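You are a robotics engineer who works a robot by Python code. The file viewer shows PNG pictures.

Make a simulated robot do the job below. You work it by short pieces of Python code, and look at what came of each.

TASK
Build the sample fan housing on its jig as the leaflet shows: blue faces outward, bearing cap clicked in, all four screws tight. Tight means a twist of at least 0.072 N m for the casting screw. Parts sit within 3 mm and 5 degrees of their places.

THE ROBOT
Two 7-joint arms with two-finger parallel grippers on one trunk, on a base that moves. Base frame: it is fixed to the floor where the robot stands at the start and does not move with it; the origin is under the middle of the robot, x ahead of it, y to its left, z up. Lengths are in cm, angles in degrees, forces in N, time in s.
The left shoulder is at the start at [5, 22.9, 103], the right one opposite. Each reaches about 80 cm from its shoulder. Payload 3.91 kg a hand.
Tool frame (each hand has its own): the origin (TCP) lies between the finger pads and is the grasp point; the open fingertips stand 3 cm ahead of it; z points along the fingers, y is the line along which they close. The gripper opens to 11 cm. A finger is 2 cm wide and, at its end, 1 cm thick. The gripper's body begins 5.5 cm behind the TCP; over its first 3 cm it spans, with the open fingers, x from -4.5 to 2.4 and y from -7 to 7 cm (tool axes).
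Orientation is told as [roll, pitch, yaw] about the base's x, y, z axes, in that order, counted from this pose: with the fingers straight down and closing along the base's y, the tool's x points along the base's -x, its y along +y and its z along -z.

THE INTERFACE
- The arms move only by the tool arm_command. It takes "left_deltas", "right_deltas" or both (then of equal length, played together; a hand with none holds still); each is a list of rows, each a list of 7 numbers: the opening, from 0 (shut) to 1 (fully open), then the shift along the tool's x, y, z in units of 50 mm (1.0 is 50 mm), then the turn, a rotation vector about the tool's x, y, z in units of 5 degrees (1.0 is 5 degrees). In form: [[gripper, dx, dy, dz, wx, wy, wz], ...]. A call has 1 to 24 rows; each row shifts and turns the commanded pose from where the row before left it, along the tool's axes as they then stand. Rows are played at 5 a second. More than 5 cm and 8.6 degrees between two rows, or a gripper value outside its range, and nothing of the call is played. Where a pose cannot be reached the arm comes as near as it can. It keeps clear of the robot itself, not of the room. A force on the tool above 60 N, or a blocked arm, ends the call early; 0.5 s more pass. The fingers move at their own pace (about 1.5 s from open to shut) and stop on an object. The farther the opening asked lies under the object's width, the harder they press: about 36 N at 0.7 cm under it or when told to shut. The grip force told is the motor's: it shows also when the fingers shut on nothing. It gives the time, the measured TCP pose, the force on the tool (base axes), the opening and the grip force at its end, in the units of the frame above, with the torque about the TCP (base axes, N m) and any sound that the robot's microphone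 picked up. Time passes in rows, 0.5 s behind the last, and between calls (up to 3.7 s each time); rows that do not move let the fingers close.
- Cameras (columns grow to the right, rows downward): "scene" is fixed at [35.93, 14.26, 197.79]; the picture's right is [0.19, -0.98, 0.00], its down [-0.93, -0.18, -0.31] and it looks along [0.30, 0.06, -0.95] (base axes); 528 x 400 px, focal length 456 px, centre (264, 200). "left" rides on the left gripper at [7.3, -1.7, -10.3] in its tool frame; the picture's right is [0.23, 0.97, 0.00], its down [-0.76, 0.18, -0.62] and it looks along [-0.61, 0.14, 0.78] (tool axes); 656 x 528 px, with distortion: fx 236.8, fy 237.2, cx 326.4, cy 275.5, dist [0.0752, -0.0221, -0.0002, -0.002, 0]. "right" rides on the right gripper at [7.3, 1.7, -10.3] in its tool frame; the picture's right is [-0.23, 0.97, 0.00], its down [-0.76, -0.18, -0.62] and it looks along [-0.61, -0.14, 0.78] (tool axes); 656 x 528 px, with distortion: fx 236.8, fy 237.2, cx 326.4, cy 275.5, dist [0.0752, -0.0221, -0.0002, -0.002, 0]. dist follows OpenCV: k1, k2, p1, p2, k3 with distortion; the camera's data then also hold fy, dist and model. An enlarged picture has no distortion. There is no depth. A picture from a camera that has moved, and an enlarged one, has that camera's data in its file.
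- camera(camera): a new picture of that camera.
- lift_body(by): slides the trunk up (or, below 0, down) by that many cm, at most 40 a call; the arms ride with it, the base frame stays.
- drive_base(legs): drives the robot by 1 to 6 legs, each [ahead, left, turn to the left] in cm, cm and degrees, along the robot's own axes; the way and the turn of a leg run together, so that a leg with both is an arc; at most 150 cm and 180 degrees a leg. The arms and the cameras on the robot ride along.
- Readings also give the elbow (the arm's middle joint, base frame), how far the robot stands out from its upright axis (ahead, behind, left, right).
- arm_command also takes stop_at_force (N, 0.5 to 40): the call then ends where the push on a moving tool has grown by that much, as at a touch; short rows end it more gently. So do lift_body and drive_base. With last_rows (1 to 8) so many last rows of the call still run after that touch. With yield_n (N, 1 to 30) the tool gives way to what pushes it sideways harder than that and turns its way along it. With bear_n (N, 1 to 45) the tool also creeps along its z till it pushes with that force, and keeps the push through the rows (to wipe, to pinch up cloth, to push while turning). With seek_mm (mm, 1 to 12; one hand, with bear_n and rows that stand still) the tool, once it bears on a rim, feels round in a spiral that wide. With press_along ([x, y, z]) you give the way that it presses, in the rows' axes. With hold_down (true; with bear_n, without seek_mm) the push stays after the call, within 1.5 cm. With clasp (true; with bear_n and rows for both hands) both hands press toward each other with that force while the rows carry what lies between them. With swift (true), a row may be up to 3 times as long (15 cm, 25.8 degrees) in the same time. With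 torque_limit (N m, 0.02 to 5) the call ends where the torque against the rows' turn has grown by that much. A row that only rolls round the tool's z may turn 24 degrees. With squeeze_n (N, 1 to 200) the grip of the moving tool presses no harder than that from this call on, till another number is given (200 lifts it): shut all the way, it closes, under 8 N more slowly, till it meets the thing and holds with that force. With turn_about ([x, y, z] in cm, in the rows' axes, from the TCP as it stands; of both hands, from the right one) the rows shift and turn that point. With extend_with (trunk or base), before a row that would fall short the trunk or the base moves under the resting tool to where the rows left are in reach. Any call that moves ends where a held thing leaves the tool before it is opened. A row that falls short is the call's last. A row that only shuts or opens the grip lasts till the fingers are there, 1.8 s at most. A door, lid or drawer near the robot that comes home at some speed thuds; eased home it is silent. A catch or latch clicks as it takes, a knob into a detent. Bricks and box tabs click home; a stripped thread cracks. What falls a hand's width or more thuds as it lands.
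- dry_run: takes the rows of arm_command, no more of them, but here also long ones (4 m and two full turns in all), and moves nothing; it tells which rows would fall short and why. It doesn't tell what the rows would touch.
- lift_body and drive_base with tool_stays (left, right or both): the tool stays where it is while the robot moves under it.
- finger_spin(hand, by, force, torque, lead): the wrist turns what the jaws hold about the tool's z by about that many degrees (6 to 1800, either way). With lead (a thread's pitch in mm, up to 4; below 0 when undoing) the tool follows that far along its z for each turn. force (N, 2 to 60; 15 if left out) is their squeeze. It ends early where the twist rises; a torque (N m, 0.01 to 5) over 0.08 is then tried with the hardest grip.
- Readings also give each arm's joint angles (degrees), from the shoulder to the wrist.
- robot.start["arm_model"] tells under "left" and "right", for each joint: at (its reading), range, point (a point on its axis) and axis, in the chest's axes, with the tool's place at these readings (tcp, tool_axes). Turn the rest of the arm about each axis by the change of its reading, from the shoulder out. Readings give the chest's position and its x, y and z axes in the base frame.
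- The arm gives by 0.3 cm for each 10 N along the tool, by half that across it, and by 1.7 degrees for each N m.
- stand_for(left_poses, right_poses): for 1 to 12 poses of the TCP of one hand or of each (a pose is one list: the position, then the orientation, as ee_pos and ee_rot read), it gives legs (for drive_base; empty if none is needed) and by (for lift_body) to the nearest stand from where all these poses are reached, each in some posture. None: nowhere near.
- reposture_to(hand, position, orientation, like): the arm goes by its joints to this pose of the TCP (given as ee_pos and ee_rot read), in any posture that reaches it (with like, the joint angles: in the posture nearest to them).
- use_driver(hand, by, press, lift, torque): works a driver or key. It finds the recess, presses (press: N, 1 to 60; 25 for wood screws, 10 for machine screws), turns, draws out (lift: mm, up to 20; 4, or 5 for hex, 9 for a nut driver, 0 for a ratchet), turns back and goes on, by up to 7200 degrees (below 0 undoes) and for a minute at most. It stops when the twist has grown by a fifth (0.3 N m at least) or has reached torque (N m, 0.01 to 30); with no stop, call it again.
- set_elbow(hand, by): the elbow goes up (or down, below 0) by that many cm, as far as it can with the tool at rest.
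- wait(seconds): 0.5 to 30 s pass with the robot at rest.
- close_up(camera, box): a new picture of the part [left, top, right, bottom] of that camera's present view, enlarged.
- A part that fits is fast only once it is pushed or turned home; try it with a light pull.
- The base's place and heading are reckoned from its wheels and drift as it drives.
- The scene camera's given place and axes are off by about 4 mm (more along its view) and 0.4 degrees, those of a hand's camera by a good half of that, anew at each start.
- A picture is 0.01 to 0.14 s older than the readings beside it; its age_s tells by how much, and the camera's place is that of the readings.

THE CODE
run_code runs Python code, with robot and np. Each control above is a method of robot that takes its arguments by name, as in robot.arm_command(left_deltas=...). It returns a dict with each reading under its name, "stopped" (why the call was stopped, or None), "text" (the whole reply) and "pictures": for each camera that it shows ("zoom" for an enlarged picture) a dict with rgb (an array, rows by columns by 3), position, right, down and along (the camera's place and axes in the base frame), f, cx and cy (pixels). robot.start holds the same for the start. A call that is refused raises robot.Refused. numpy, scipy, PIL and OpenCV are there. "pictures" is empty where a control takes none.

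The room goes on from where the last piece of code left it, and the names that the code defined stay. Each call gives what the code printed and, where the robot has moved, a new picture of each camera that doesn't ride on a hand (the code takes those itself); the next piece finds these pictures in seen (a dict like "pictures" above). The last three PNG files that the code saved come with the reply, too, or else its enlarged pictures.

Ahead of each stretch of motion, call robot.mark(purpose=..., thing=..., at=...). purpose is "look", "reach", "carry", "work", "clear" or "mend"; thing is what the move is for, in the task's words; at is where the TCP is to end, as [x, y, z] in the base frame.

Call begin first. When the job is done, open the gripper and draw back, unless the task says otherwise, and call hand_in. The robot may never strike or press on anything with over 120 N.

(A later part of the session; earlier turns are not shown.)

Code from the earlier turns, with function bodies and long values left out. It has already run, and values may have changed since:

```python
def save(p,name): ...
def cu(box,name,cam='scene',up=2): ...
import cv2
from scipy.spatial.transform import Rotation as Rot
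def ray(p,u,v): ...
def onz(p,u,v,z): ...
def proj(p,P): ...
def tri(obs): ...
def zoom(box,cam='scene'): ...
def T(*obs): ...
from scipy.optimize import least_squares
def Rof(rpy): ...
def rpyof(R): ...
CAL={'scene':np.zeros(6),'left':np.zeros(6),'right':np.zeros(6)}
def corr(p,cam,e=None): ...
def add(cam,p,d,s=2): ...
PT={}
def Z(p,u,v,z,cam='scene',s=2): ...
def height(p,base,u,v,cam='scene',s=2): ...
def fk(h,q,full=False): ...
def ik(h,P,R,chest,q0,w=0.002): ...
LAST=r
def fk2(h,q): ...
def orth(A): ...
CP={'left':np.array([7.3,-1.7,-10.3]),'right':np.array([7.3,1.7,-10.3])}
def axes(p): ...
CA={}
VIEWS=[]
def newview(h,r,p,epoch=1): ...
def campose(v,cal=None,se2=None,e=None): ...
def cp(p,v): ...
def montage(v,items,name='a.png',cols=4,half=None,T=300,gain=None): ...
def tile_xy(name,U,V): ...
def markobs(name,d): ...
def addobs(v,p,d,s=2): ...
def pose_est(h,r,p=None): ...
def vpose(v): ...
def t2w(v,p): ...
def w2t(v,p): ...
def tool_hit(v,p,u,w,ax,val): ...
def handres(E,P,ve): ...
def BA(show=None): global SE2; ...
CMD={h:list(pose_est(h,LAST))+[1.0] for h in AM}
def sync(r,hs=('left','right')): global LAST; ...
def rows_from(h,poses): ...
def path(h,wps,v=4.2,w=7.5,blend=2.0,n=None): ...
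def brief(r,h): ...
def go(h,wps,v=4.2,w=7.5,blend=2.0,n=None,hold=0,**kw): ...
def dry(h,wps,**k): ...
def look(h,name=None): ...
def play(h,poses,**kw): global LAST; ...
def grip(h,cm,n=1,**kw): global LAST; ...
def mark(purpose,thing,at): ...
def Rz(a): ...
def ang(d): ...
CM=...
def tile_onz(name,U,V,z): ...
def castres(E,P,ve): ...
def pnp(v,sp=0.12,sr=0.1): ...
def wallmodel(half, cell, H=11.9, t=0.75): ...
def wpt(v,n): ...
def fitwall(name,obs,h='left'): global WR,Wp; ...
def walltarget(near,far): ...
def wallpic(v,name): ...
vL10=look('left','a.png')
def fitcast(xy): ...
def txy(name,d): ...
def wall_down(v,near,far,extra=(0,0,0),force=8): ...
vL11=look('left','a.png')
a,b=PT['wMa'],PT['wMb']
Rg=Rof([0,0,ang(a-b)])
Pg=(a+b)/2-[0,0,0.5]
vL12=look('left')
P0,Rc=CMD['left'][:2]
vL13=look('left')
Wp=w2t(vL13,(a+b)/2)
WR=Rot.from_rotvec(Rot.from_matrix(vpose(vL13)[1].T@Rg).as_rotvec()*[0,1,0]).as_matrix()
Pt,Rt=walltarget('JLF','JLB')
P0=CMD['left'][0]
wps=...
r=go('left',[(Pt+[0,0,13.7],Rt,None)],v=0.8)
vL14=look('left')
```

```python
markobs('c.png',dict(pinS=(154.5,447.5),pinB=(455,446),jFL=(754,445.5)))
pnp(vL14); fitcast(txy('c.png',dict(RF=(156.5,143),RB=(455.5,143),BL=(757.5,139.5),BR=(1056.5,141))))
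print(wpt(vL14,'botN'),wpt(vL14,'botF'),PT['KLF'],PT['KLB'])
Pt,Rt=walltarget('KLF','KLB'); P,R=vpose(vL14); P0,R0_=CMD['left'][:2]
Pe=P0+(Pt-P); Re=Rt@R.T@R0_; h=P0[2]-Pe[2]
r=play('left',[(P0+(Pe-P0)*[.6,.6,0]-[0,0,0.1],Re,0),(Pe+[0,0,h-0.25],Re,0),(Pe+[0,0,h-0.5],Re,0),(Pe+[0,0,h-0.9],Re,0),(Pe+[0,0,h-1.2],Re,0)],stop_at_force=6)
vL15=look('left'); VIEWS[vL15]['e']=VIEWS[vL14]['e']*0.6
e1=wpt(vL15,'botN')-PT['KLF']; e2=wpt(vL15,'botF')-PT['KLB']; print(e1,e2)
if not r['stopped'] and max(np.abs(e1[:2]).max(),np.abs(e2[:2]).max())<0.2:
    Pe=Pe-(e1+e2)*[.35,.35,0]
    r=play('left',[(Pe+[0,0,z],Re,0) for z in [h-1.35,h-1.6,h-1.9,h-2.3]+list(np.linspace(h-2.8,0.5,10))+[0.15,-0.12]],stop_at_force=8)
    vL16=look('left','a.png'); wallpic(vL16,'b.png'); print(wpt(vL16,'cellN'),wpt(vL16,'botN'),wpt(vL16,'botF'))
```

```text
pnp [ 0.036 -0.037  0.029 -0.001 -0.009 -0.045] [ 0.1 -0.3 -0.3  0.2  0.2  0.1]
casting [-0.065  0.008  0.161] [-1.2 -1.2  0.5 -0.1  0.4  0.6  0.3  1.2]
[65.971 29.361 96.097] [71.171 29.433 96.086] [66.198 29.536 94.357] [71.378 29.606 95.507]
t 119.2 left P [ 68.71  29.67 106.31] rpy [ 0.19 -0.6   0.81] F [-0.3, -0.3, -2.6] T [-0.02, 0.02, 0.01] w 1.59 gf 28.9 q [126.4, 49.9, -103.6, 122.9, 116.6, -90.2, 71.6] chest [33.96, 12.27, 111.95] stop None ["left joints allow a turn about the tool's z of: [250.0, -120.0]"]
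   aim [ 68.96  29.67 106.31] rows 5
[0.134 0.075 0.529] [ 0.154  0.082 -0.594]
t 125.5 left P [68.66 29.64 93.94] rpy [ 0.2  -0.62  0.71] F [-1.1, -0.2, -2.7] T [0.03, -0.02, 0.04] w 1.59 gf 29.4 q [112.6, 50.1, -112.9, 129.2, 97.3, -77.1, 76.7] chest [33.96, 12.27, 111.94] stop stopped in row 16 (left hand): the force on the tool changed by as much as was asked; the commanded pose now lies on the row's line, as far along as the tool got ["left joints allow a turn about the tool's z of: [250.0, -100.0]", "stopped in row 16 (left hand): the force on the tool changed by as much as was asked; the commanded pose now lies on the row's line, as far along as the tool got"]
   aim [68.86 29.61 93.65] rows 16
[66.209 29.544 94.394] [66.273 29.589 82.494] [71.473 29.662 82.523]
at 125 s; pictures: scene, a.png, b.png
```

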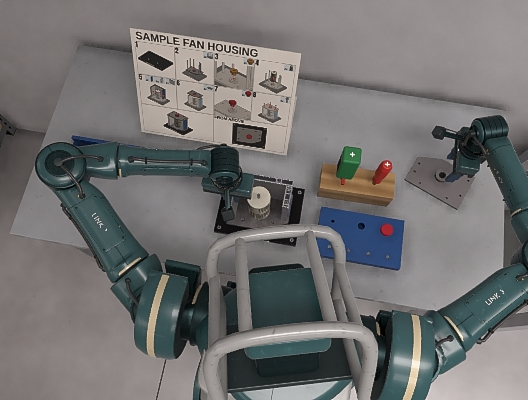

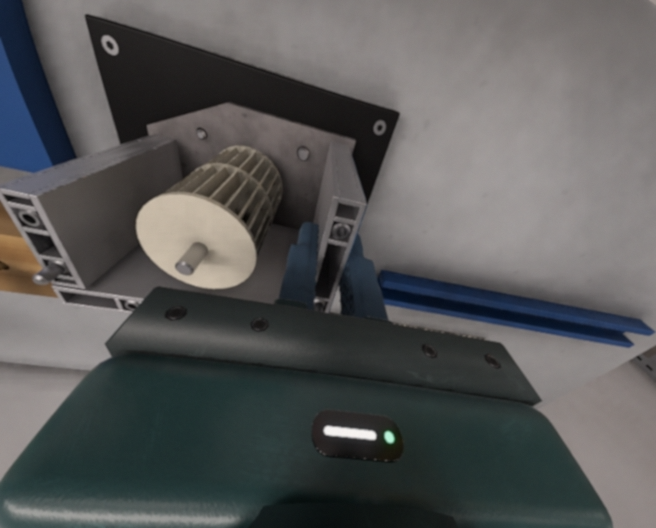

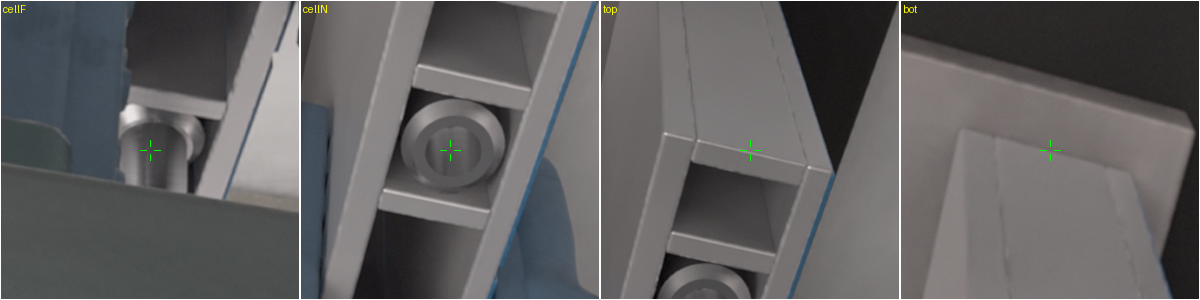

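```python
mark("clear","middle wall",[59,45,106])
r=grip('left',2.8)
CMD['left'][:2]=pose_est('left',r); P0=CMD['left'][0]
wps=[(P0+[0,0,8.5],None,2.8),([59,45,106],[0,-55,-70],11)]
dry('left',wps,blend=1.2)
if robot.dry_run(left_deltas=rows_from('left',path('left',wps,blend=1.2)))['every row is in reach'] is not False:
    r=go('left',wps,blend=1.2,hold=1)
vLP=look('left','a.png')
PT['Jshaft']=PT['Kboss']+[0,0,12.42]
montage(vLP,['KLF','KLB','KBL','KBR','KRB','KRF','Jshaft','jFL','jBL','jFR','s1','s4'],'c.png',gain=0.8)
montage(0,['KLF','KLB','KBL','KBR','KRB','KRF','Jshaft','pinB'],'b.png')
```

```text
t 126.3 left P [68.68 29.64 93.93] rpy [ 0.19 -0.59  0.81] F [-0.2, -0.5, -0.4] T [0.0, -0.01, -0.01] w 2.76 gf 0.0 q [112.5, 50.1, -112.9, 129.1, 97.3, -77.1, 76.7] chest [33.95, 12.27, 111.95] stop None ["left joints allow a turn about the tool's z of: [250.0, -100.0]"]
17 rows: every row is in reach
t 130.1 left P [ 58.93  44.89 106.05] rpy [ -0.02 -54.99 -70.3 ] F [0.3, -0.4, 0.3] T [0.03, -0.01, 0.0] w 10.83 gf 0.1 q [133.2, 123.7, -103.7, 131.1, 132.9, -88.0, -47.1] chest [33.94, 12.26, 111.93] stop None ["left joints allow a turn about the tool's z of: [140.0, -260.0]"]
   aim [ 59.  45. 106.] rows 18
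at 130 s; pictures: scene, a.png, c.png, b.png
```

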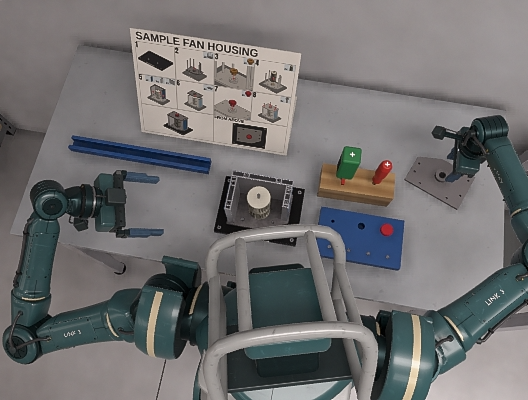

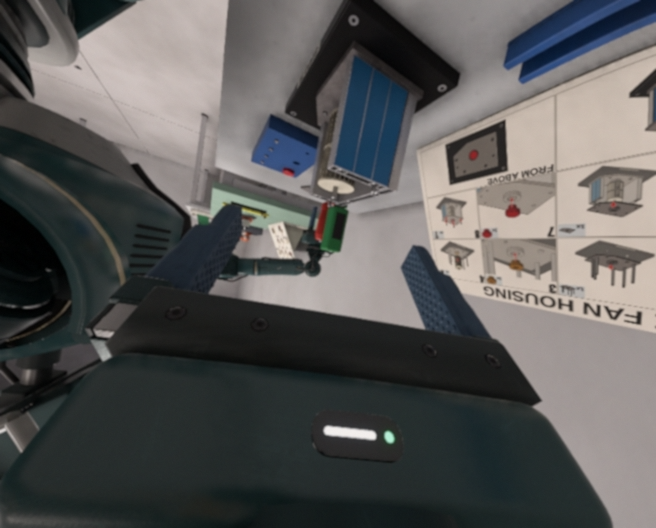

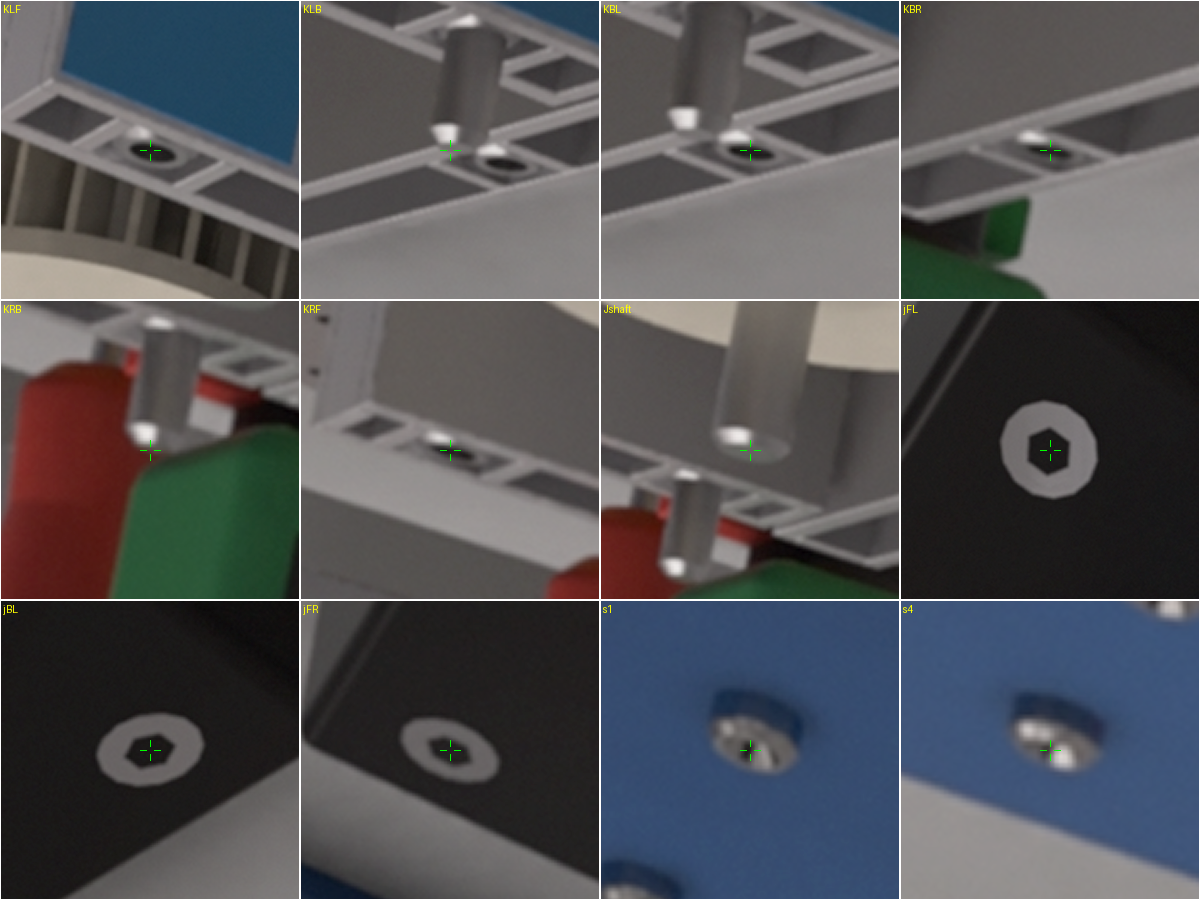

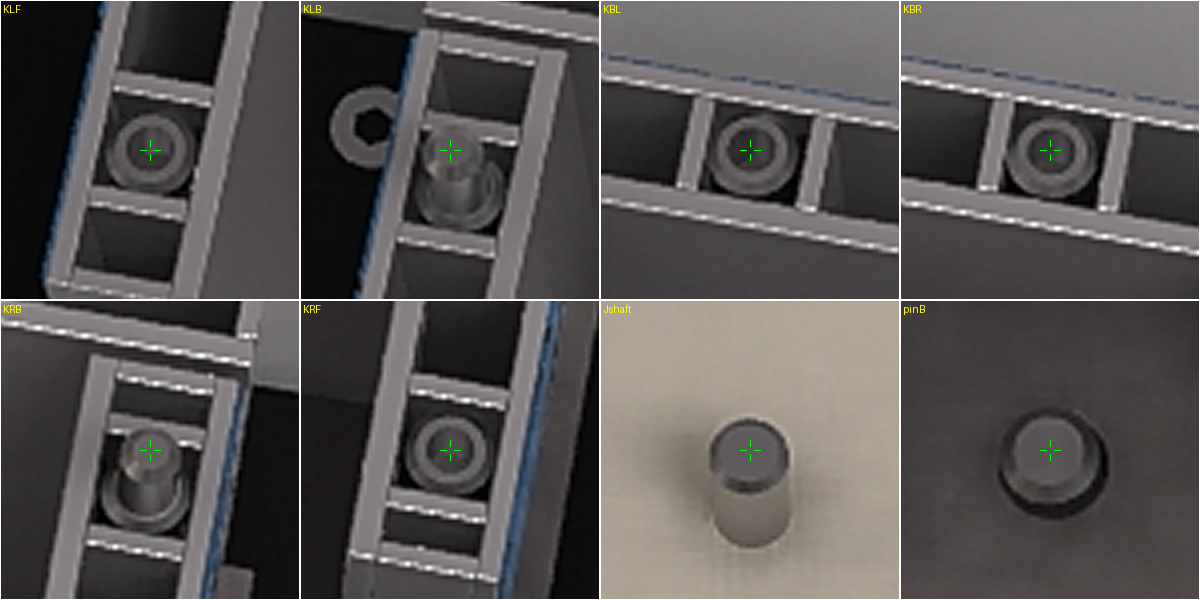

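```python
markobs('c.png',dict(jFL=(1049,450.5),jBL=(150,750),jFR=(450,750.5),s1=(753,750),s4=(1055,751)))
BA(['tboss','h1','cap','s1','s2','s3','s4']); pnp(vLP)
fitcast(txy('c.png',dict(LF=(152,153),BL=(751,152),BR=(1048,152),RF=(450,453)))+txy('b.png',dict(LF=(150,150),LB=(453,150),BL=(752,151),BR=(1051,152),RB=(151,450),RF=(449,451))))
tb=PT['tboss']; Pg=np.array([tb[0],tb[1],PT['h1'][2]+3.06]); Rg=Rof([0,0,-90])
mark("reach","top casting",Pg)
CMD['right'][:2]=pose_est('right',LAST); print(CMD['right'][0])
r=go('right',[(Pg+[0,0,0.8],Rg,4.8)],v=1.8)
P,R=pose_est('right',r); Pe=CMD['right'][0]+(Pg-P)*[.7,.7,1]
r=go('right',[(Pe,Rg,4.6)],v=0.3,stop_at_force=3)
vR21=look('right')
montage(vR21,[('tboss',PT['tboss'],2.8),'h4','h5','h6'],'c.png',gain=0.8); print(w2t(vR21,PT['tboss']))
```

```text
cost 66.9 n 213 {'scene': array([-0.172,  0.195, -0.382,  0.28 , -0.391, -0.083]), 'left': array([-0.094, -0.091, -0.567, -0.013, -0.19 , -0.275]), 'right': array([ 0.063, -0.045,  0.534, -0.146,  0.094, -0.041])} [-0.475 -0.184 -0.001] sd [0.01  0.028 0.032 0.031 0.027 0.027 0.01  0.028 0.031 0.034 0.031 0.025]
outliers []
tboss [ 88.927 -24.163  81.789] [0.03 0.03 0.05]
h1 [ 84.257 -29.59   80.814] [0.03 0.03 0.05]
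cap [ 70.236 -10.647  83.715] [0.03 0.04 0.06]
s1 [63.081  3.244 82.978] [0.02 0.02 0.04]
s2 [63.145 -1.762 82.983] [0.02 0.02 0.04]
s3 [63.214 -6.758 82.982] [0.02 0.02 0.04]
s4 [ 63.283 -11.758  82.98 ] [0.02 0.02 0.04]
pnp [ 0.017  0.012  0.    -0.01   0.001 -0.029] [-0.1 -0.  -0.  -0.1  0.6  0.1 -0.3  0.1 -0.3 -0.1]
casting [-0.057 -0.001  0.034] [-0.5 -1.3 -0.6 -0.7  0.9 -0.9 -0.1 -1.6  0.3 -0.9 -0.5 -0.8  0.1 -0.9
  0.4 -0.6  0.2  0.4  0.7 -0. ]
[ 88.741 -24.239  89.679]
t 131.8 right P [ 88.93 -24.18  84.56] rpy [ -0.22   0.06 -90.1 ] F [0.3, -0.3, -0.4] T [0.06, -0.01, -0.01] w 4.75 gf 0.0 q [89.3, 47.1, -105.4, 68.5, -84.4, 75.3, -69.7] chest [33.95, 12.27, 111.93] stop None ["right joints allow a turn about the tool's z of: [240.0, -100.0]"]
   aim [ 88.93 -24.16  84.67] rows 6
t 133.4 right P [ 88.96 -24.32  83.89] rpy [ -0.19   0.09 -90.08] F [-0.1, 0.8, -0.7] T [0.0, 0.0, 0.0] w 4.75 gf 0.1 q [88.5, 47.0, -105.4, 67.9, -84.5, 74.5, -70.2] chest [33.95, 12.27, 111.93] stop None ["right joints allow a turn about the tool's z of: [240.0, -100.0]"]
   aim [ 88.92 -24.15  83.99] rows 5
[ 0.188 -0.004  2.091]
at 133 s; pictures: scene, c.png
```

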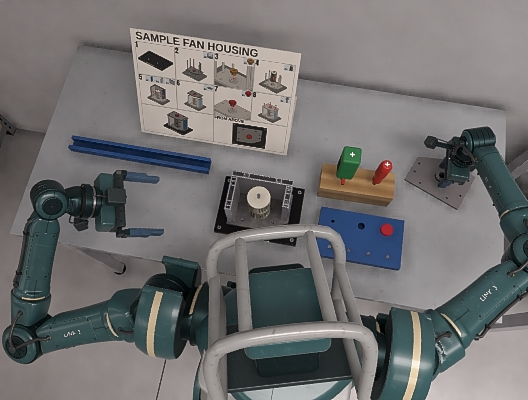

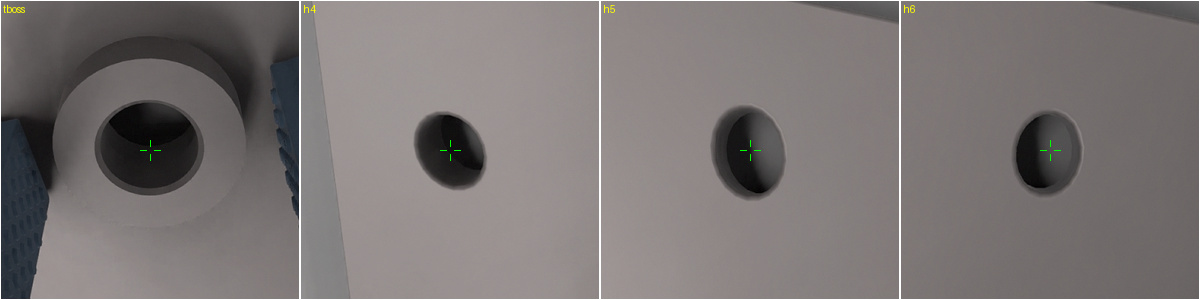

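```python
markobs('c.png',dict(tboss=(149.5,149),h4=(450.5,150.5),h5=(748,152.5),h6=(1047.5,153.5))); pnp(vR21)
P0,Rc=CMD['right'][:2]
r=play('right',[(P0+[0,0.12,-0.05],Rc,4.2/11),(P0+[0,0.12,-0.05],Rc,0)])
vR22=look('right')
TN=dict(boss='tboss',LF='h3',LB='h1',BL='h2',BR='h4',RB='h5',RF='h6')
HELD={k:w2t(vR22,PT[n]) for k,n in TN.items()}
def heldpic(v,name): montage(v,[(n,t2w(v,HELD[n]),s) for n,s in [('boss',2.8),('BR',1.5),('RB',1.5),('RF',1.5)]],name,gain=0.8)
heldpic(vR22,'b.png')
mark("carry","top casting",[69.2,22.8,98.2])
r=go('right',[(CMD['right'][0]+[0,0,3],None,None)],v=0.9)
vR23=look('right'); heldpic(vR23,'c.png')
```

```text
pnp [ 0.027  0.016  0.063 -0.     0.002  0.009] [-0.4  0.2 -0.2  0.4  0.6  0.2 -0.2 -0.7]
t 134.2 right P [ 88.88 -24.15  83.82] rpy [ -0.2    0.08 -90.11] F [0.0, 0.9, 0.0] T [-0.01, 0.02, -0.05] w 3.52 gf 36.1 q [88.4, 46.9, -105.4, 68.1, -84.6, 74.4, -69.8] chest [33.95, 12.26, 111.93] stop None ["right joints allow a turn about the tool's z of: [240.0, -100.0]"]
   aim [ 88.92 -24.03  83.94] rows 2
t 135.6 right P [ 88.81 -24.04  86.85] rpy [ -0.2    0.17 -90.09] F [0.2, 0.0, -3.2] T [0.03, 0.0, 0.01] w 3.52 gf 36.3 q [91.5, 48.1, -104.5, 70.3, -84.3, 77.9, -69.0] chest [33.97, 12.25, 111.93] stop None ["right joints allow a turn about the tool's z of: [240.0, -100.0]"]
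   aim [ 88.92 -24.03  86.94] rows 6
at 136 s; pictures: scene, b.png, c.png
```

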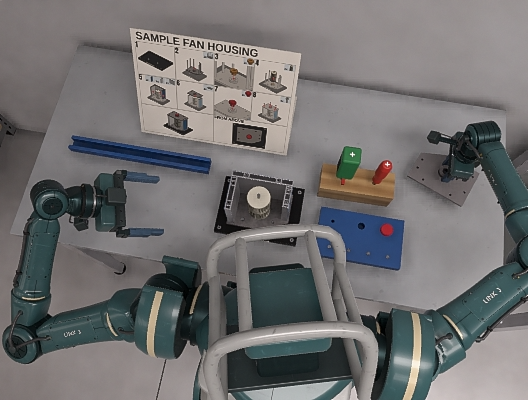

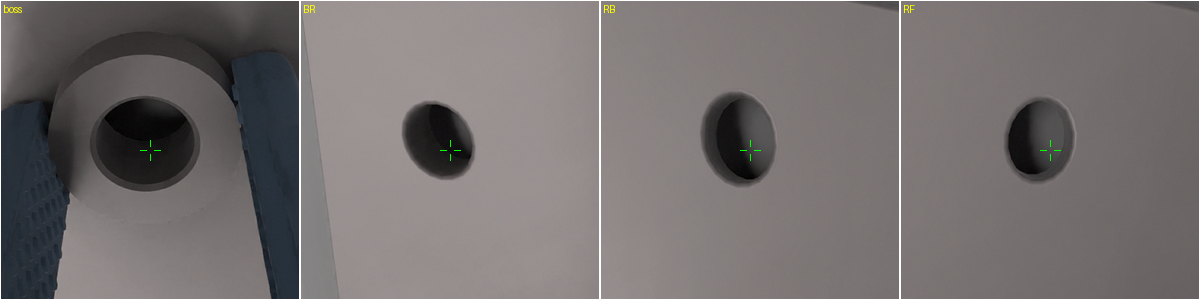

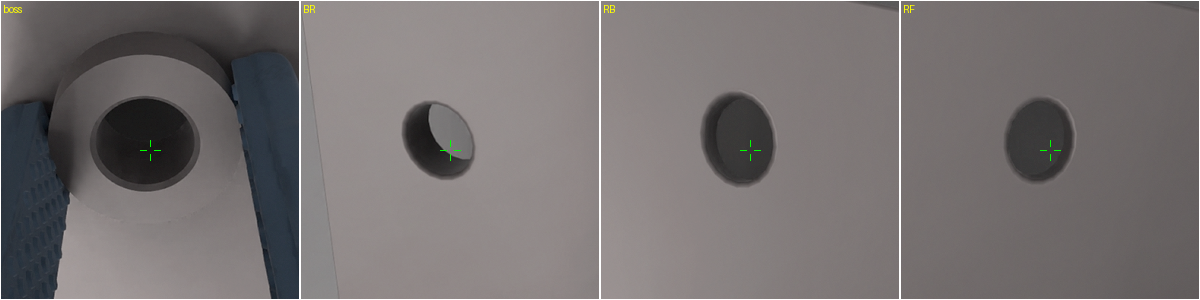

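```python
TM={n:(CM[n]*[1,1,0]+[0,0,-0.985] if n!='boss' else np.zeros(3)) for n in TN}
def camtool(h): return CP[h]+CA[h]@CAL[h][:3], CA[h]@Rot.from_rotvec(np.radians(CAL[h][3:])).as_matrix()
P22,R22=vpose(vR22); Tp=HELD['boss'].copy(); TR=R22.T@Rz(ang(PT['h1']+PT['h3']-PT['h5']-PT['h6'])-ang(CM['LB']+CM['LF']-CM['RB']-CM['RF']))
def fittop(xy):
    global Tp,TR,HELD
    o,A=camtool('right')
    def f(x):
        R=Rot.from_rotvec(np.radians(x[3:])).as_matrix()@TR; res=[x/np.array([.2,.2,.05,.15,.15,.5])]
        for n,(v,a_,b_,s_) in xy:
            d=(Tp+x[:3]+R@TM[n]-o)@A; res.append((d[:2]/d[2]-[a_,b_])/s_)
        return np.concatenate(res)
    s=least_squares(f,np.zeros(6)); print(s.x,s.fun[6:].round(1)); Tp=Tp+s.x[:3]; TR=Rot.from_rotvec(np.radians(s.x[3:])).as_matrix()@TR
    HELD={n:Tp+TR@TM[n] for n in TM}
fittop(txy('c.png',dict(boss=(145,145),BR=(438.5,140.5),RB=(738.5,139.5),RF=(1040,140))))
yK=ang(PT['KBL']-PT['KBR'])-90; Rt=Rz(yK)@TR.T; Pt=PT['Kboss']+[0,0,12.8]-Rt@Tp; print(Tp,Pt,rpyof(Rt))
wps=[([78,-24,89],[0,0,-125],None),([69,-21,92],[0,0,-155],None),([66.3,-11,97],[0,0,-185],None),([66,3,103],[0,0,-220],None),([68,15,103.7],Rt,None),(Pt+[0,0,4.5],Rt,None)]
dry('right',wps+[(Pt,Rt,None)],v=2.5,w=7,blend=3)
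ps=path('right',wps,v=2.5,w=7,blend=3); print(len(ps))
```

```text
[ 0.108 -0.057  0.022 -0.019 -0.015 -0.104] [ 0.5  0.1 -0.6 -0.1  0.4  0.2 -0.  -0. ]
[0.075 0.005 2.054] [69.139 22.842 98.218] [ -0.255   0.09  112.36 ]
33 rows: every row is in reach
31
at 136 s; pictures: scene
```

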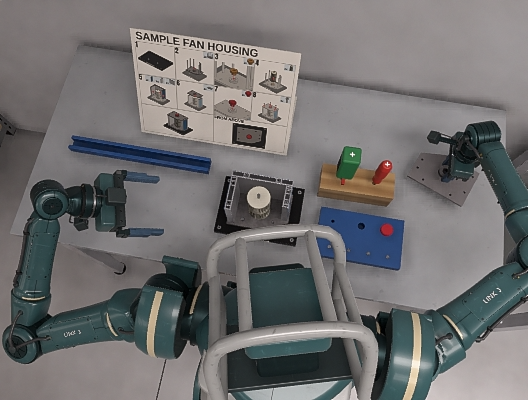

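```python
def gripzoom(): return cv2.cvtColor(zoom([285,195,365,275],'right')['rgb'],cv2.COLOR_RGB2GRAY)
r=go('right',wps[:2],v=2.5,w=7,blend=3)
vR24=look('right'); heldpic(vR24,'a.png')
if not r['stopped'] and abs(r['right_width']-3.52)<0.035:
    r=go('right',wps[2:],v=2.6,w=7,blend=3)
    if not r['stopped']:
        P,R=pose_est('right',r)
        r=go('right',[(CMD['right'][0]+[0,0,Pt[2]+2.0-P[2]],None,None)],v=1.0)
        vR25=look('right','a.png'); heldpic(vR25,'b.png')
        for n in ['LB','RB']: print(n,t2w(vR25,HELD[n])-PT['K'+n])
        LZ=cu([295,150,415,230],'c.png','left')
```

```text
t 138.4 right P [ 69.01 -21.15  91.86] rpy [  -0.11    0.   -154.8 ] F [-0.9, 0.6, -4.1] T [-0.01, 0.01, -0.01] w 3.52 gf 36.2 q [101.2, 78.9, -104.3, 124.4, -90.0, 86.0, 19.5] chest [33.98, 12.26, 111.92] stop None ["right joints allow a turn about the tool's z of: [150.0, -190.0]"]
   aim [ 69. -21.  92.] rows 12
t 143.0 right P [ 69.17  22.84 102.58] rpy [ -0.01   0.04 112.4 ] F [0.6, 0.0, -3.3] T [-0.05, -0.02, 0.01] w 3.52 gf 35.7 q [114.9, -3.6, -97.1, 89.2, -64.8, 82.3, 156.6] chest [33.96, 12.27, 111.97] stop None ["right joints allow a turn about the tool's z of: [50.0, -330.0]"]
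   aim [ 69.14  22.84 102.72] rows 21
t 144.2 right P [ 69.15  22.87 100.23] rpy [  0.02   0.06 112.51] F [-0.1, -0.7, -3.5] T [-0.01, 0.03, -0.02] w 3.52 gf 35.6 q [113.0, -4.1, -99.1, 90.3, -66.7, 79.9, 157.4] chest [33.98, 12.27, 111.97] stop None ["right joints allow a turn about the tool's z of: [40.0, -330.0]"]
   aim [ 69.14  22.84 100.35] rows 5
LB [-0.014 -0.007  1.638]
RB [ 0.026 -0.005  1.651]
at 144 s; pictures: scene, a.png, b.png, c.png
```

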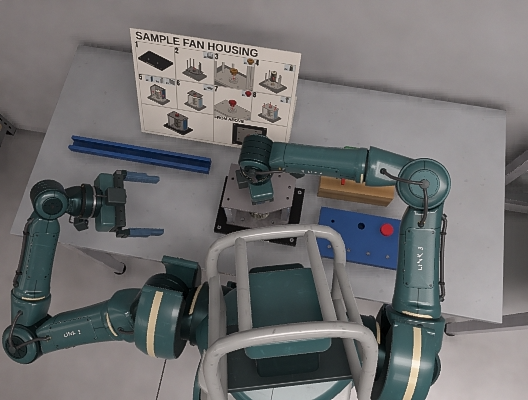

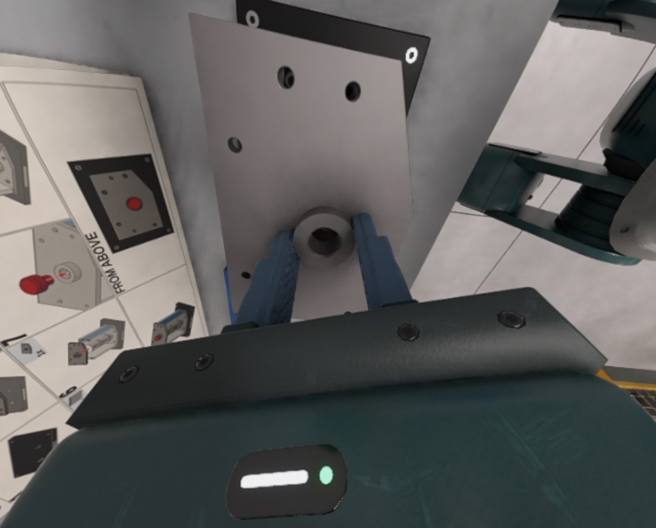

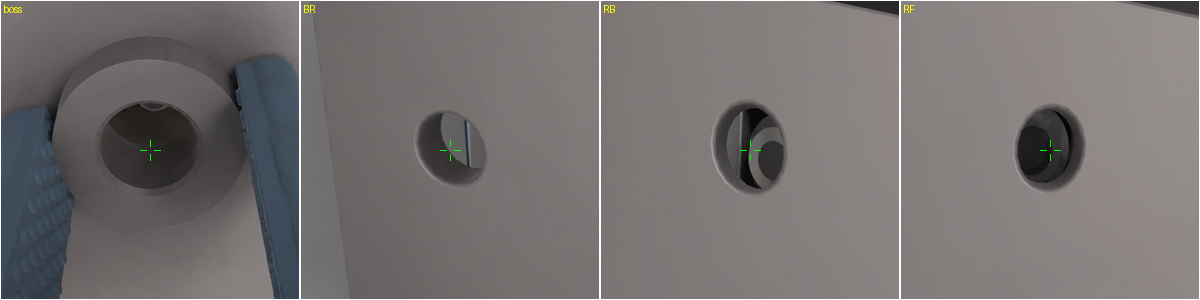

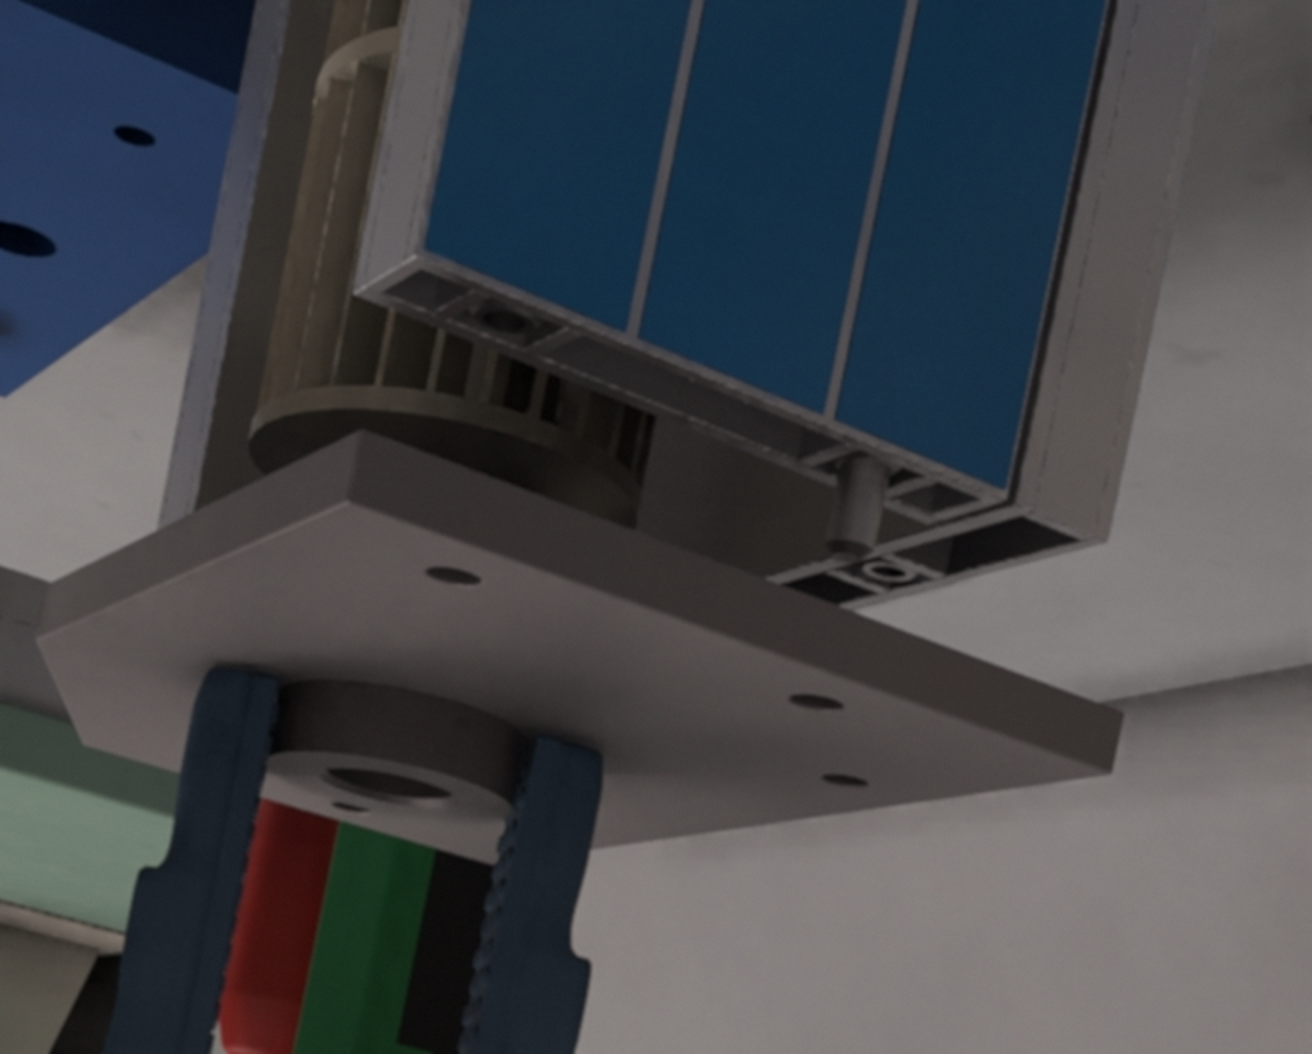

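```python
print('RB',tile_onz('b.png',772,161,PT['KRB'][2])-t2w(vR25,HELD['RB']),'RF',tile_onz('b.png',1030,152,PT['KRF'][2])-t2w(vR25,HELD['RF']))
q=cp(LZ,vLP)
for n,P,uv in [('pegLB',PT['KLB'],(849,557)),('holeLB',t2w(vR25,HELD['LB']),(816,702)),('postLF',PT['KLF'],(505,320)),('holeLF',t2w(vR25,HELD['LF']),(453,575)),('postBL',PT['KBL'],(887,572)),('holeBL',t2w(vR25,HELD['BL']),(844,780))]:
    print(n,(np.array(uv)/2-proj(q,P))*((P-q['position'])@q['along'])/q['f'])
montage(0,[(n,t2w(vR25,HELD[n])) for n in ['LF','LB','RB','RF']],'a.png')
```

```text
RB [-0.047  0.091 -1.651] RF [-0.025  0.109 -2.814]
pegLB [ 0.004 -0.006]
holeLB [-0.057  0.146]
postLF [-0.03   0.028]
holeLF [-0.054  0.118]
postBL [-0.076  0.059]
holeBL [-0.101  0.14 ]
at 144 s; pictures: a.png
```

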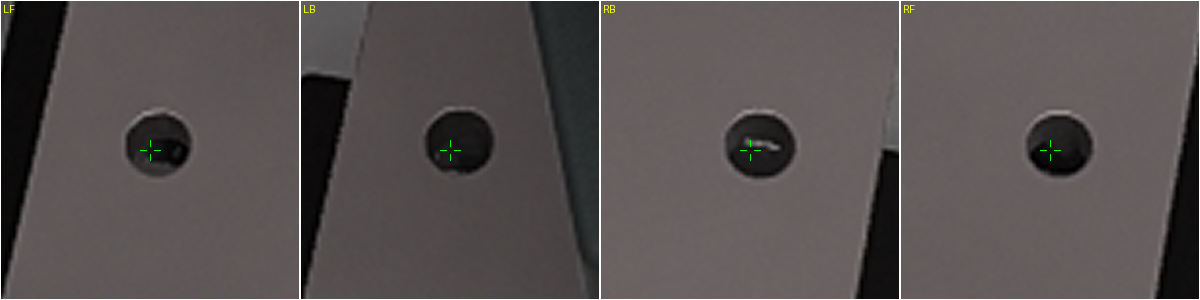

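```python
P0,Rc=CMD['right'][:2]; d=np.array([-0.04,0.095,0])
r=play('right',[(P0+d-[0,0,z],Rc,0) for z in [0.1,0.3,0.55,0.8,1.0,1.2,1.45,1.75,2.0,2.15,2.25]],stop_at_force=6)
vR26=look('right'); heldpic(vR26,'b.png')
for n in ['LF','RF']: print(n,t2w(vR26,HELD[n])-PT['K'+n])
LZ=cu([295,150,415,230],'c.png','left',up=1)
```

```text
t 146.5 right P [69.12 22.95 98.19] rpy [ -0.19  -0.29 112.61] F [-0.3, 2.0, -2.2] T [0.03, -0.02, 0.01] w 3.52 gf 36.0 q [111.3, -4.3, -100.9, 91.3, -68.6, 77.5, 158.1] chest [33.95, 12.29, 111.97] stop None ["right joints allow a turn about the tool's z of: [40.0, -330.0]"]
   aim [69.1  22.94 98.1 ] rows 11
LF [-0.075  0.088  0.836]
RF [-0.024  0.099  0.752]
at 147 s; pictures: scene, b.png, c.png
```

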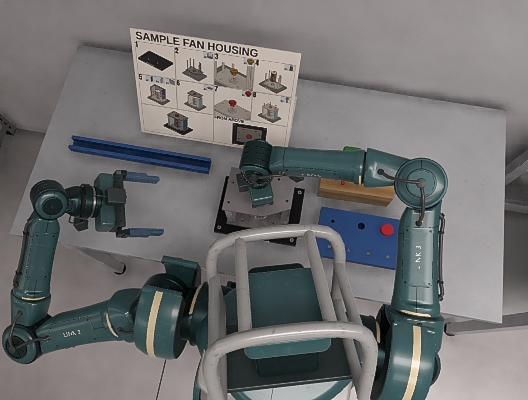

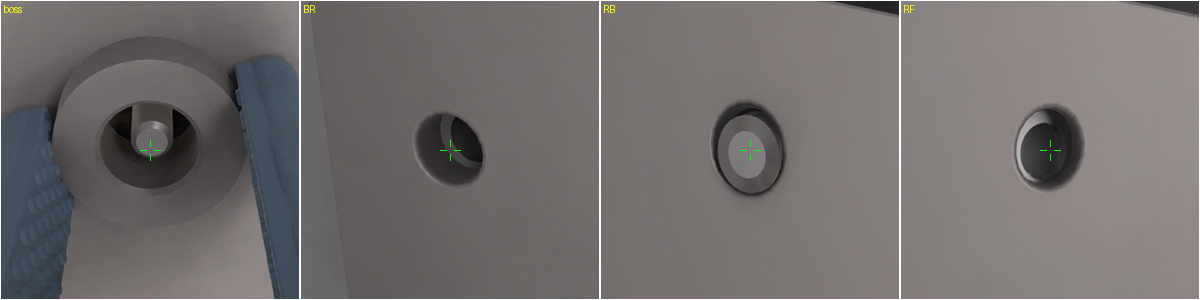

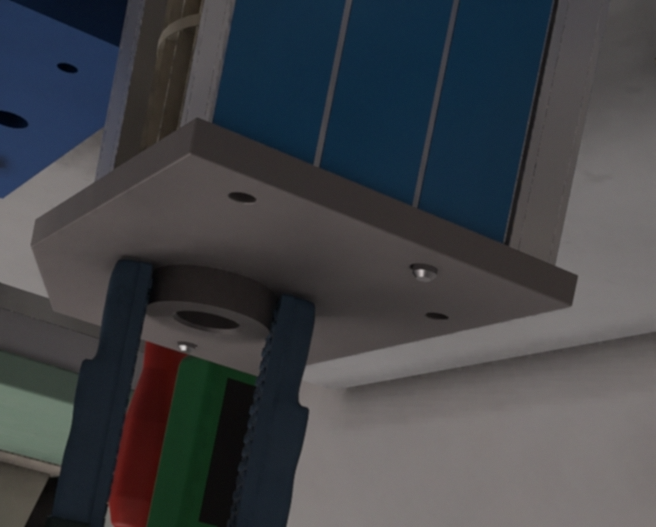

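```python
mark("clear","top casting",CMD['right'][0]+[0,0,5])
r=grip('right',5.0)
CMD['right'][:2]=pose_est('right',r); P0=CMD['right'][0]; c=PT['cap']; Rg=Rof([0,0,-100]); Pg=np.array([c[0],c[1],PT['tFL'][2]+3.07+0.22]); print(Pg)
mark("reach","bearing cap",Pg)
wps=[(P0+[0,0,5],None,5),([67.5,11,103],[0,0,-205],5),([67,-2,99],[0,0,-140],5),([69.5,-9.5,95],[0,0,-103],5),(Pg+[0,0,5],Rg,5),(Pg+[0,0,1.8],Rg,4.8)]
dry('right',wps,blend=1.2,w=8.3)
r=go('right',wps,blend=1.2,w=8.3)
vR27=look('right','a.png')
montage(vR27,[('cap',PT['cap'],2.4),'s4','s3'],'b.png',cols=3)
for n in TM: PT['T'+n]=PT['Kboss']+[0,0,12.8]+Rz(yK)@TM[n]
montage(0,['TLF','KLB','TBL','TBR','KRB','TRF',('Tboss',PT['Tboss'],2.2),'pinB'],'c.png')
```

```text
t 147.2 right P [69.24 22.77 98.24] rpy [ -0.13   0.26 112.43] F [2.3, 0.2, 2.6] T [0.02, 0.0, -0.01] w 5.0 gf 0.1 q [111.5, -4.3, -101.0, 91.3, -68.6, 77.8, 158.2] chest [33.96, 12.27, 111.98] stop None ["right joints allow a turn about the tool's z of: [40.0, -330.0]"]
[ 70.236 -10.647  85.888]
23 rows: every row is in reach
t 152.4 right P [ 70.04 -10.46  87.38] rpy [ -0.19   0.13 -99.92] F [0.3, 0.9, -0.6] T [-0.01, -0.01, 0.03] w 4.73 gf 0.1 q [88.8, 59.5, -100.1, 124.8, -96.7, 81.1, -14.7] chest [33.95, 12.26, 111.95] stop None ["right joints allow a turn about the tool's z of: [180.0, -150.0]"]
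   aim [ 70.24 -10.65  87.69] rows 23
at 152 s; pictures: scene, a.png, b.png, c.png
```

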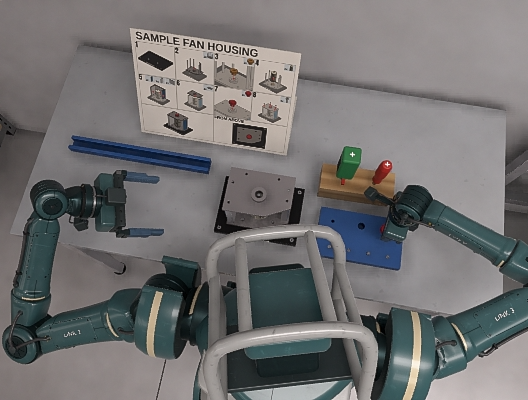

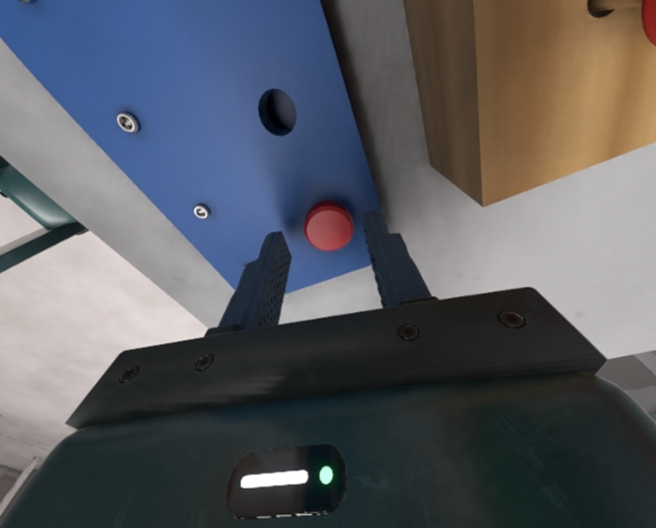

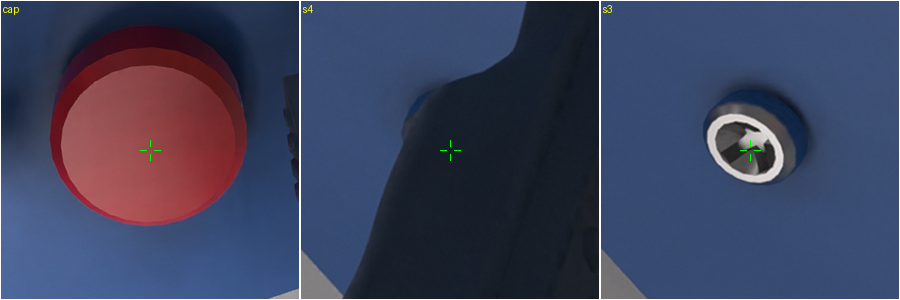

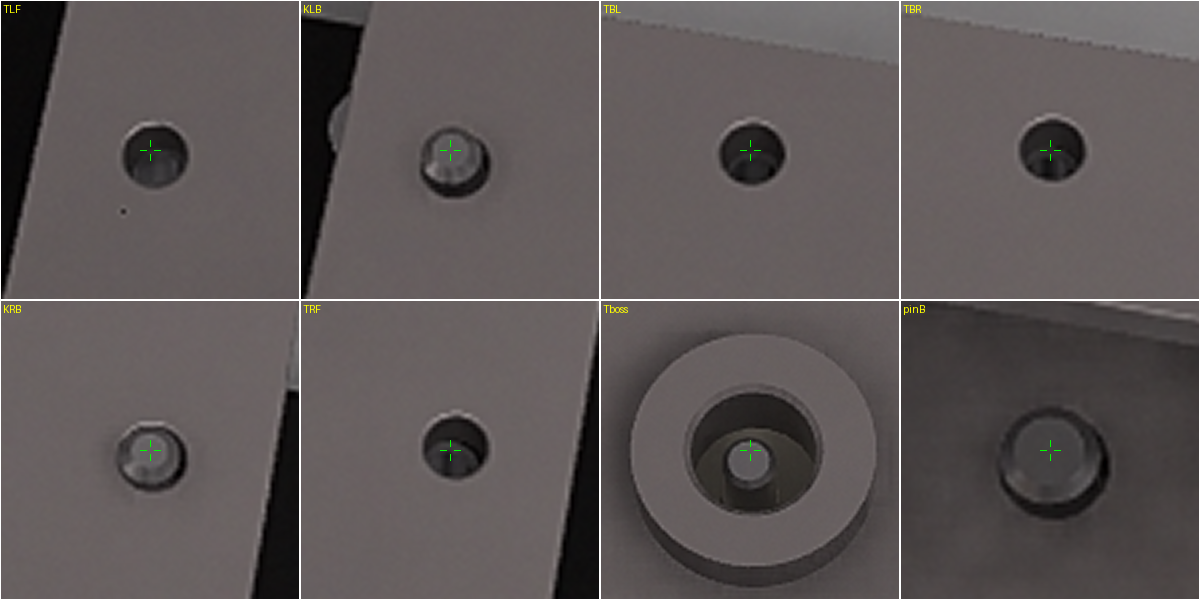

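```python
markobs('b.png',dict(cap=(148.5,148),s3=(745,148.5)))
for n,uv in dict(TLF=(155,155),TBL=(752.5,152),TBR=(1052.5,149),TRF=(455,446),Tboss=(753,450)).items(): PT[n]=tile_onz('c.png',*uv,PT[n][2]); print(n,PT[n])
BA(['cap','tFL']); c=PT['cap']; Pg=np.array([c[0],c[1],PT['tFL'][2]+3.05+0.2])
P,R=vpose(vR27); Pe=CMD['right'][0]+(Pg-P)*[.8,.8,1]
r=go('right',[(Pe,None,4.3)],v=0.7)
if max(np.abs(r['right_force']))<4:
    r=grip('right',0)
    vR28=look('right'); hc=w2t(vR28,PT['cap']); print(hc)
    montage(vR28,[('cap',PT['cap'],2.4),'s2','s3'],'b.png',cols=3)
```

```text
TLF [66.174 29.477 95.178]
TBL [74.031 26.797 95.178]
TBR [74.153 18.804 95.178]
TRF [69.101 15.927 95.178]
Tboss [69.181 22.727 96.163]
cost 68.6 n 219 {'scene': array([-0.175,  0.198, -0.38 ,  0.28 , -0.389, -0.079]), 'left': array([-0.094, -0.089, -0.57 , -0.013, -0.19 , -0.271]), 'right': array([ 0.064, -0.044,  0.531, -0.144,  0.094, -0.037])} [-0.472 -0.178 -0.002] sd [0.01  0.028 0.032 0.031 0.027 0.026 0.009 0.028 0.03  0.034 0.03  0.024]
outliers []
cap [ 70.236 -10.644  83.708] [0.02 0.03 0.06]
tFL [60.536  6.724 82.602] [0.04 0.03 0.06]
t 153.7 right P [ 70.09 -10.67  85.8 ] rpy [ -0.17   0.11 -99.88] F [0.3, 0.7, -0.3] T [0.02, 0.0, 0.01] w 4.41 gf 0.1 q [86.8, 59.5, -101.1, 124.1, -99.1, 79.4, -15.1] chest [33.95, 12.27, 111.95] stop None ["right joints allow a turn about the tool's z of: [180.0, -150.0]"]
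   aim [ 70.39 -10.76  86.16] rows 5
t 154.5 right P [ 70.14 -10.66  85.84] rpy [ -0.07   0.18 -99.88] F [-0.5, 0.1, 0.1] T [0.01, -0.03, -0.05] w 3.04 gf 36.1 q [86.9, 59.5, -101.1, 124.1, -99.1, 79.4, -15.1] chest [33.96, 12.27, 111.95] stop None ["right joints allow a turn about the tool's z of: [180.0, -150.0]"]
[0.053 0.099 2.107]
at 155 s; pictures: scene, b.png
```

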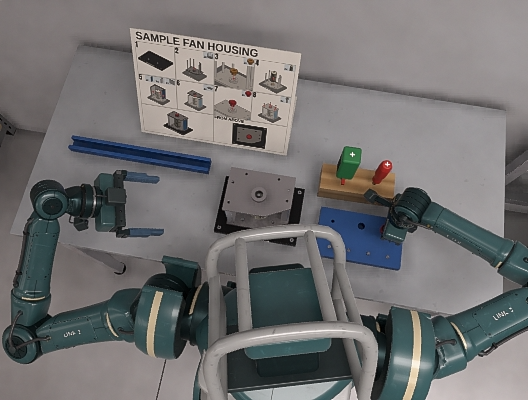

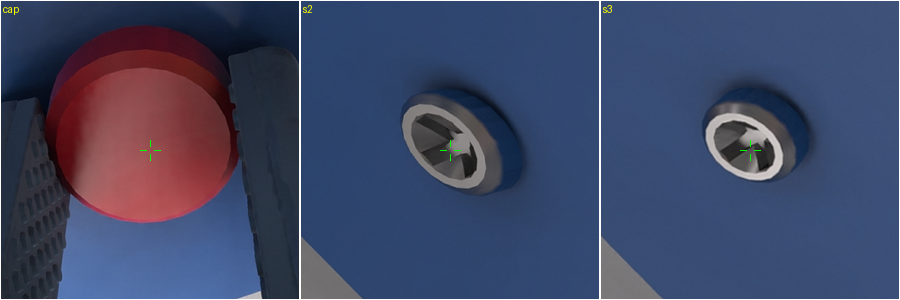

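```python
def tile_tool(name,U,V,z,h='right'):
    v,x,y,_=tile_xy(name,U,V); o,A=camtool(h); d=A@[x,y,1]; return o+d*(z-o[2])/d[2]
markobs('b.png',dict(s2=(443.5,147),s3=(744,146.5))); pnp(vR28)
hc=tile_tool('b.png',143.5,147.5,w2t(vR28,PT['cap'])[2]); print(hc)
CMD['right'][:2]=VIEWS[vR28]['P'],VIEWS[vR28]['R']
Rt=Rof([0,0,0.7]); Pt=PT['Tboss']+[0,0.02,1.1]-Rt@hc; print(Pt)
mark("carry","bearing cap",Pt); P0=CMD['right'][0]
wps=[(P0+[0,0,6],None,None),([68.3,-6,98.5],[0,0,-80],None),([68.3,6,104],[0,0,-45],None),([69,19,105.3],[0,0,-6],None),(Pt+[0,0,4.4],Rt,None)]
dry('right',wps,v=3.6,blend=1.5)
r=go('right',wps,v=3.6,blend=1.5)
P,R=pose_est('right',r)
r=go('right',[(CMD['right'][0]+(Pt+[0,0,2.4]-P)*[.5,.5,1],None,None)],v=1.0)
vR29=look('right','a.png')
montage(vR29,[('cap',t2w(vR29,hc),2.6),'TLF','TRF','KLB'],'b.png',gain=0.8); print(t2w(vR29,hc))
montage(vLP,[('cap',t2w(vR29,hc+[0,0,1.5]),3.5)],'c.png',cols=1,T=600)
```

```text
pnp [ 0.042 -0.048  0.016 -0.007 -0.    -0.008] [ 0.1 -0.2 -0.1  0.2]
[0.113 0.006 2.123]
[69.293 22.743 99.387]
18 rows: every row is in reach
t 158.6 right P [ 69.45  22.83 103.5 ] rpy [-0.22 -0.18  0.62] F [-0.5, 0.1, -0.6] T [0.01, 0.01, -0.01] w 3.04 gf 36.5 q [102.7, -3.8, -83.5, 88.0, -77.6, 96.2, -88.0] chest [33.95, 12.26, 111.99] stop None ["right joints allow a turn about the tool's z of: [300.0, -80.0]"]
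   aim [ 69.29  22.74 103.79] rows 18
t 159.7 right P [ 69.33  22.85 102.1 ] rpy [-0.21 -0.18  0.59] F [0.0, 0.3, 0.4] T [0.0, -0.01, -0.02] w 3.04 gf 35.7 q [101.4, -3.7, -84.7, 89.0, -78.8, 94.9, -87.4] chest [33.95, 12.27, 111.99] stop None ["right joints allow a turn about the tool's z of: [300.0, -80.0]"]
   aim [ 69.21  22.7  102.07] rows 4
[69.218 22.813 99.967]
at 160 s; pictures: scene, a.png, b.png, c.png
```

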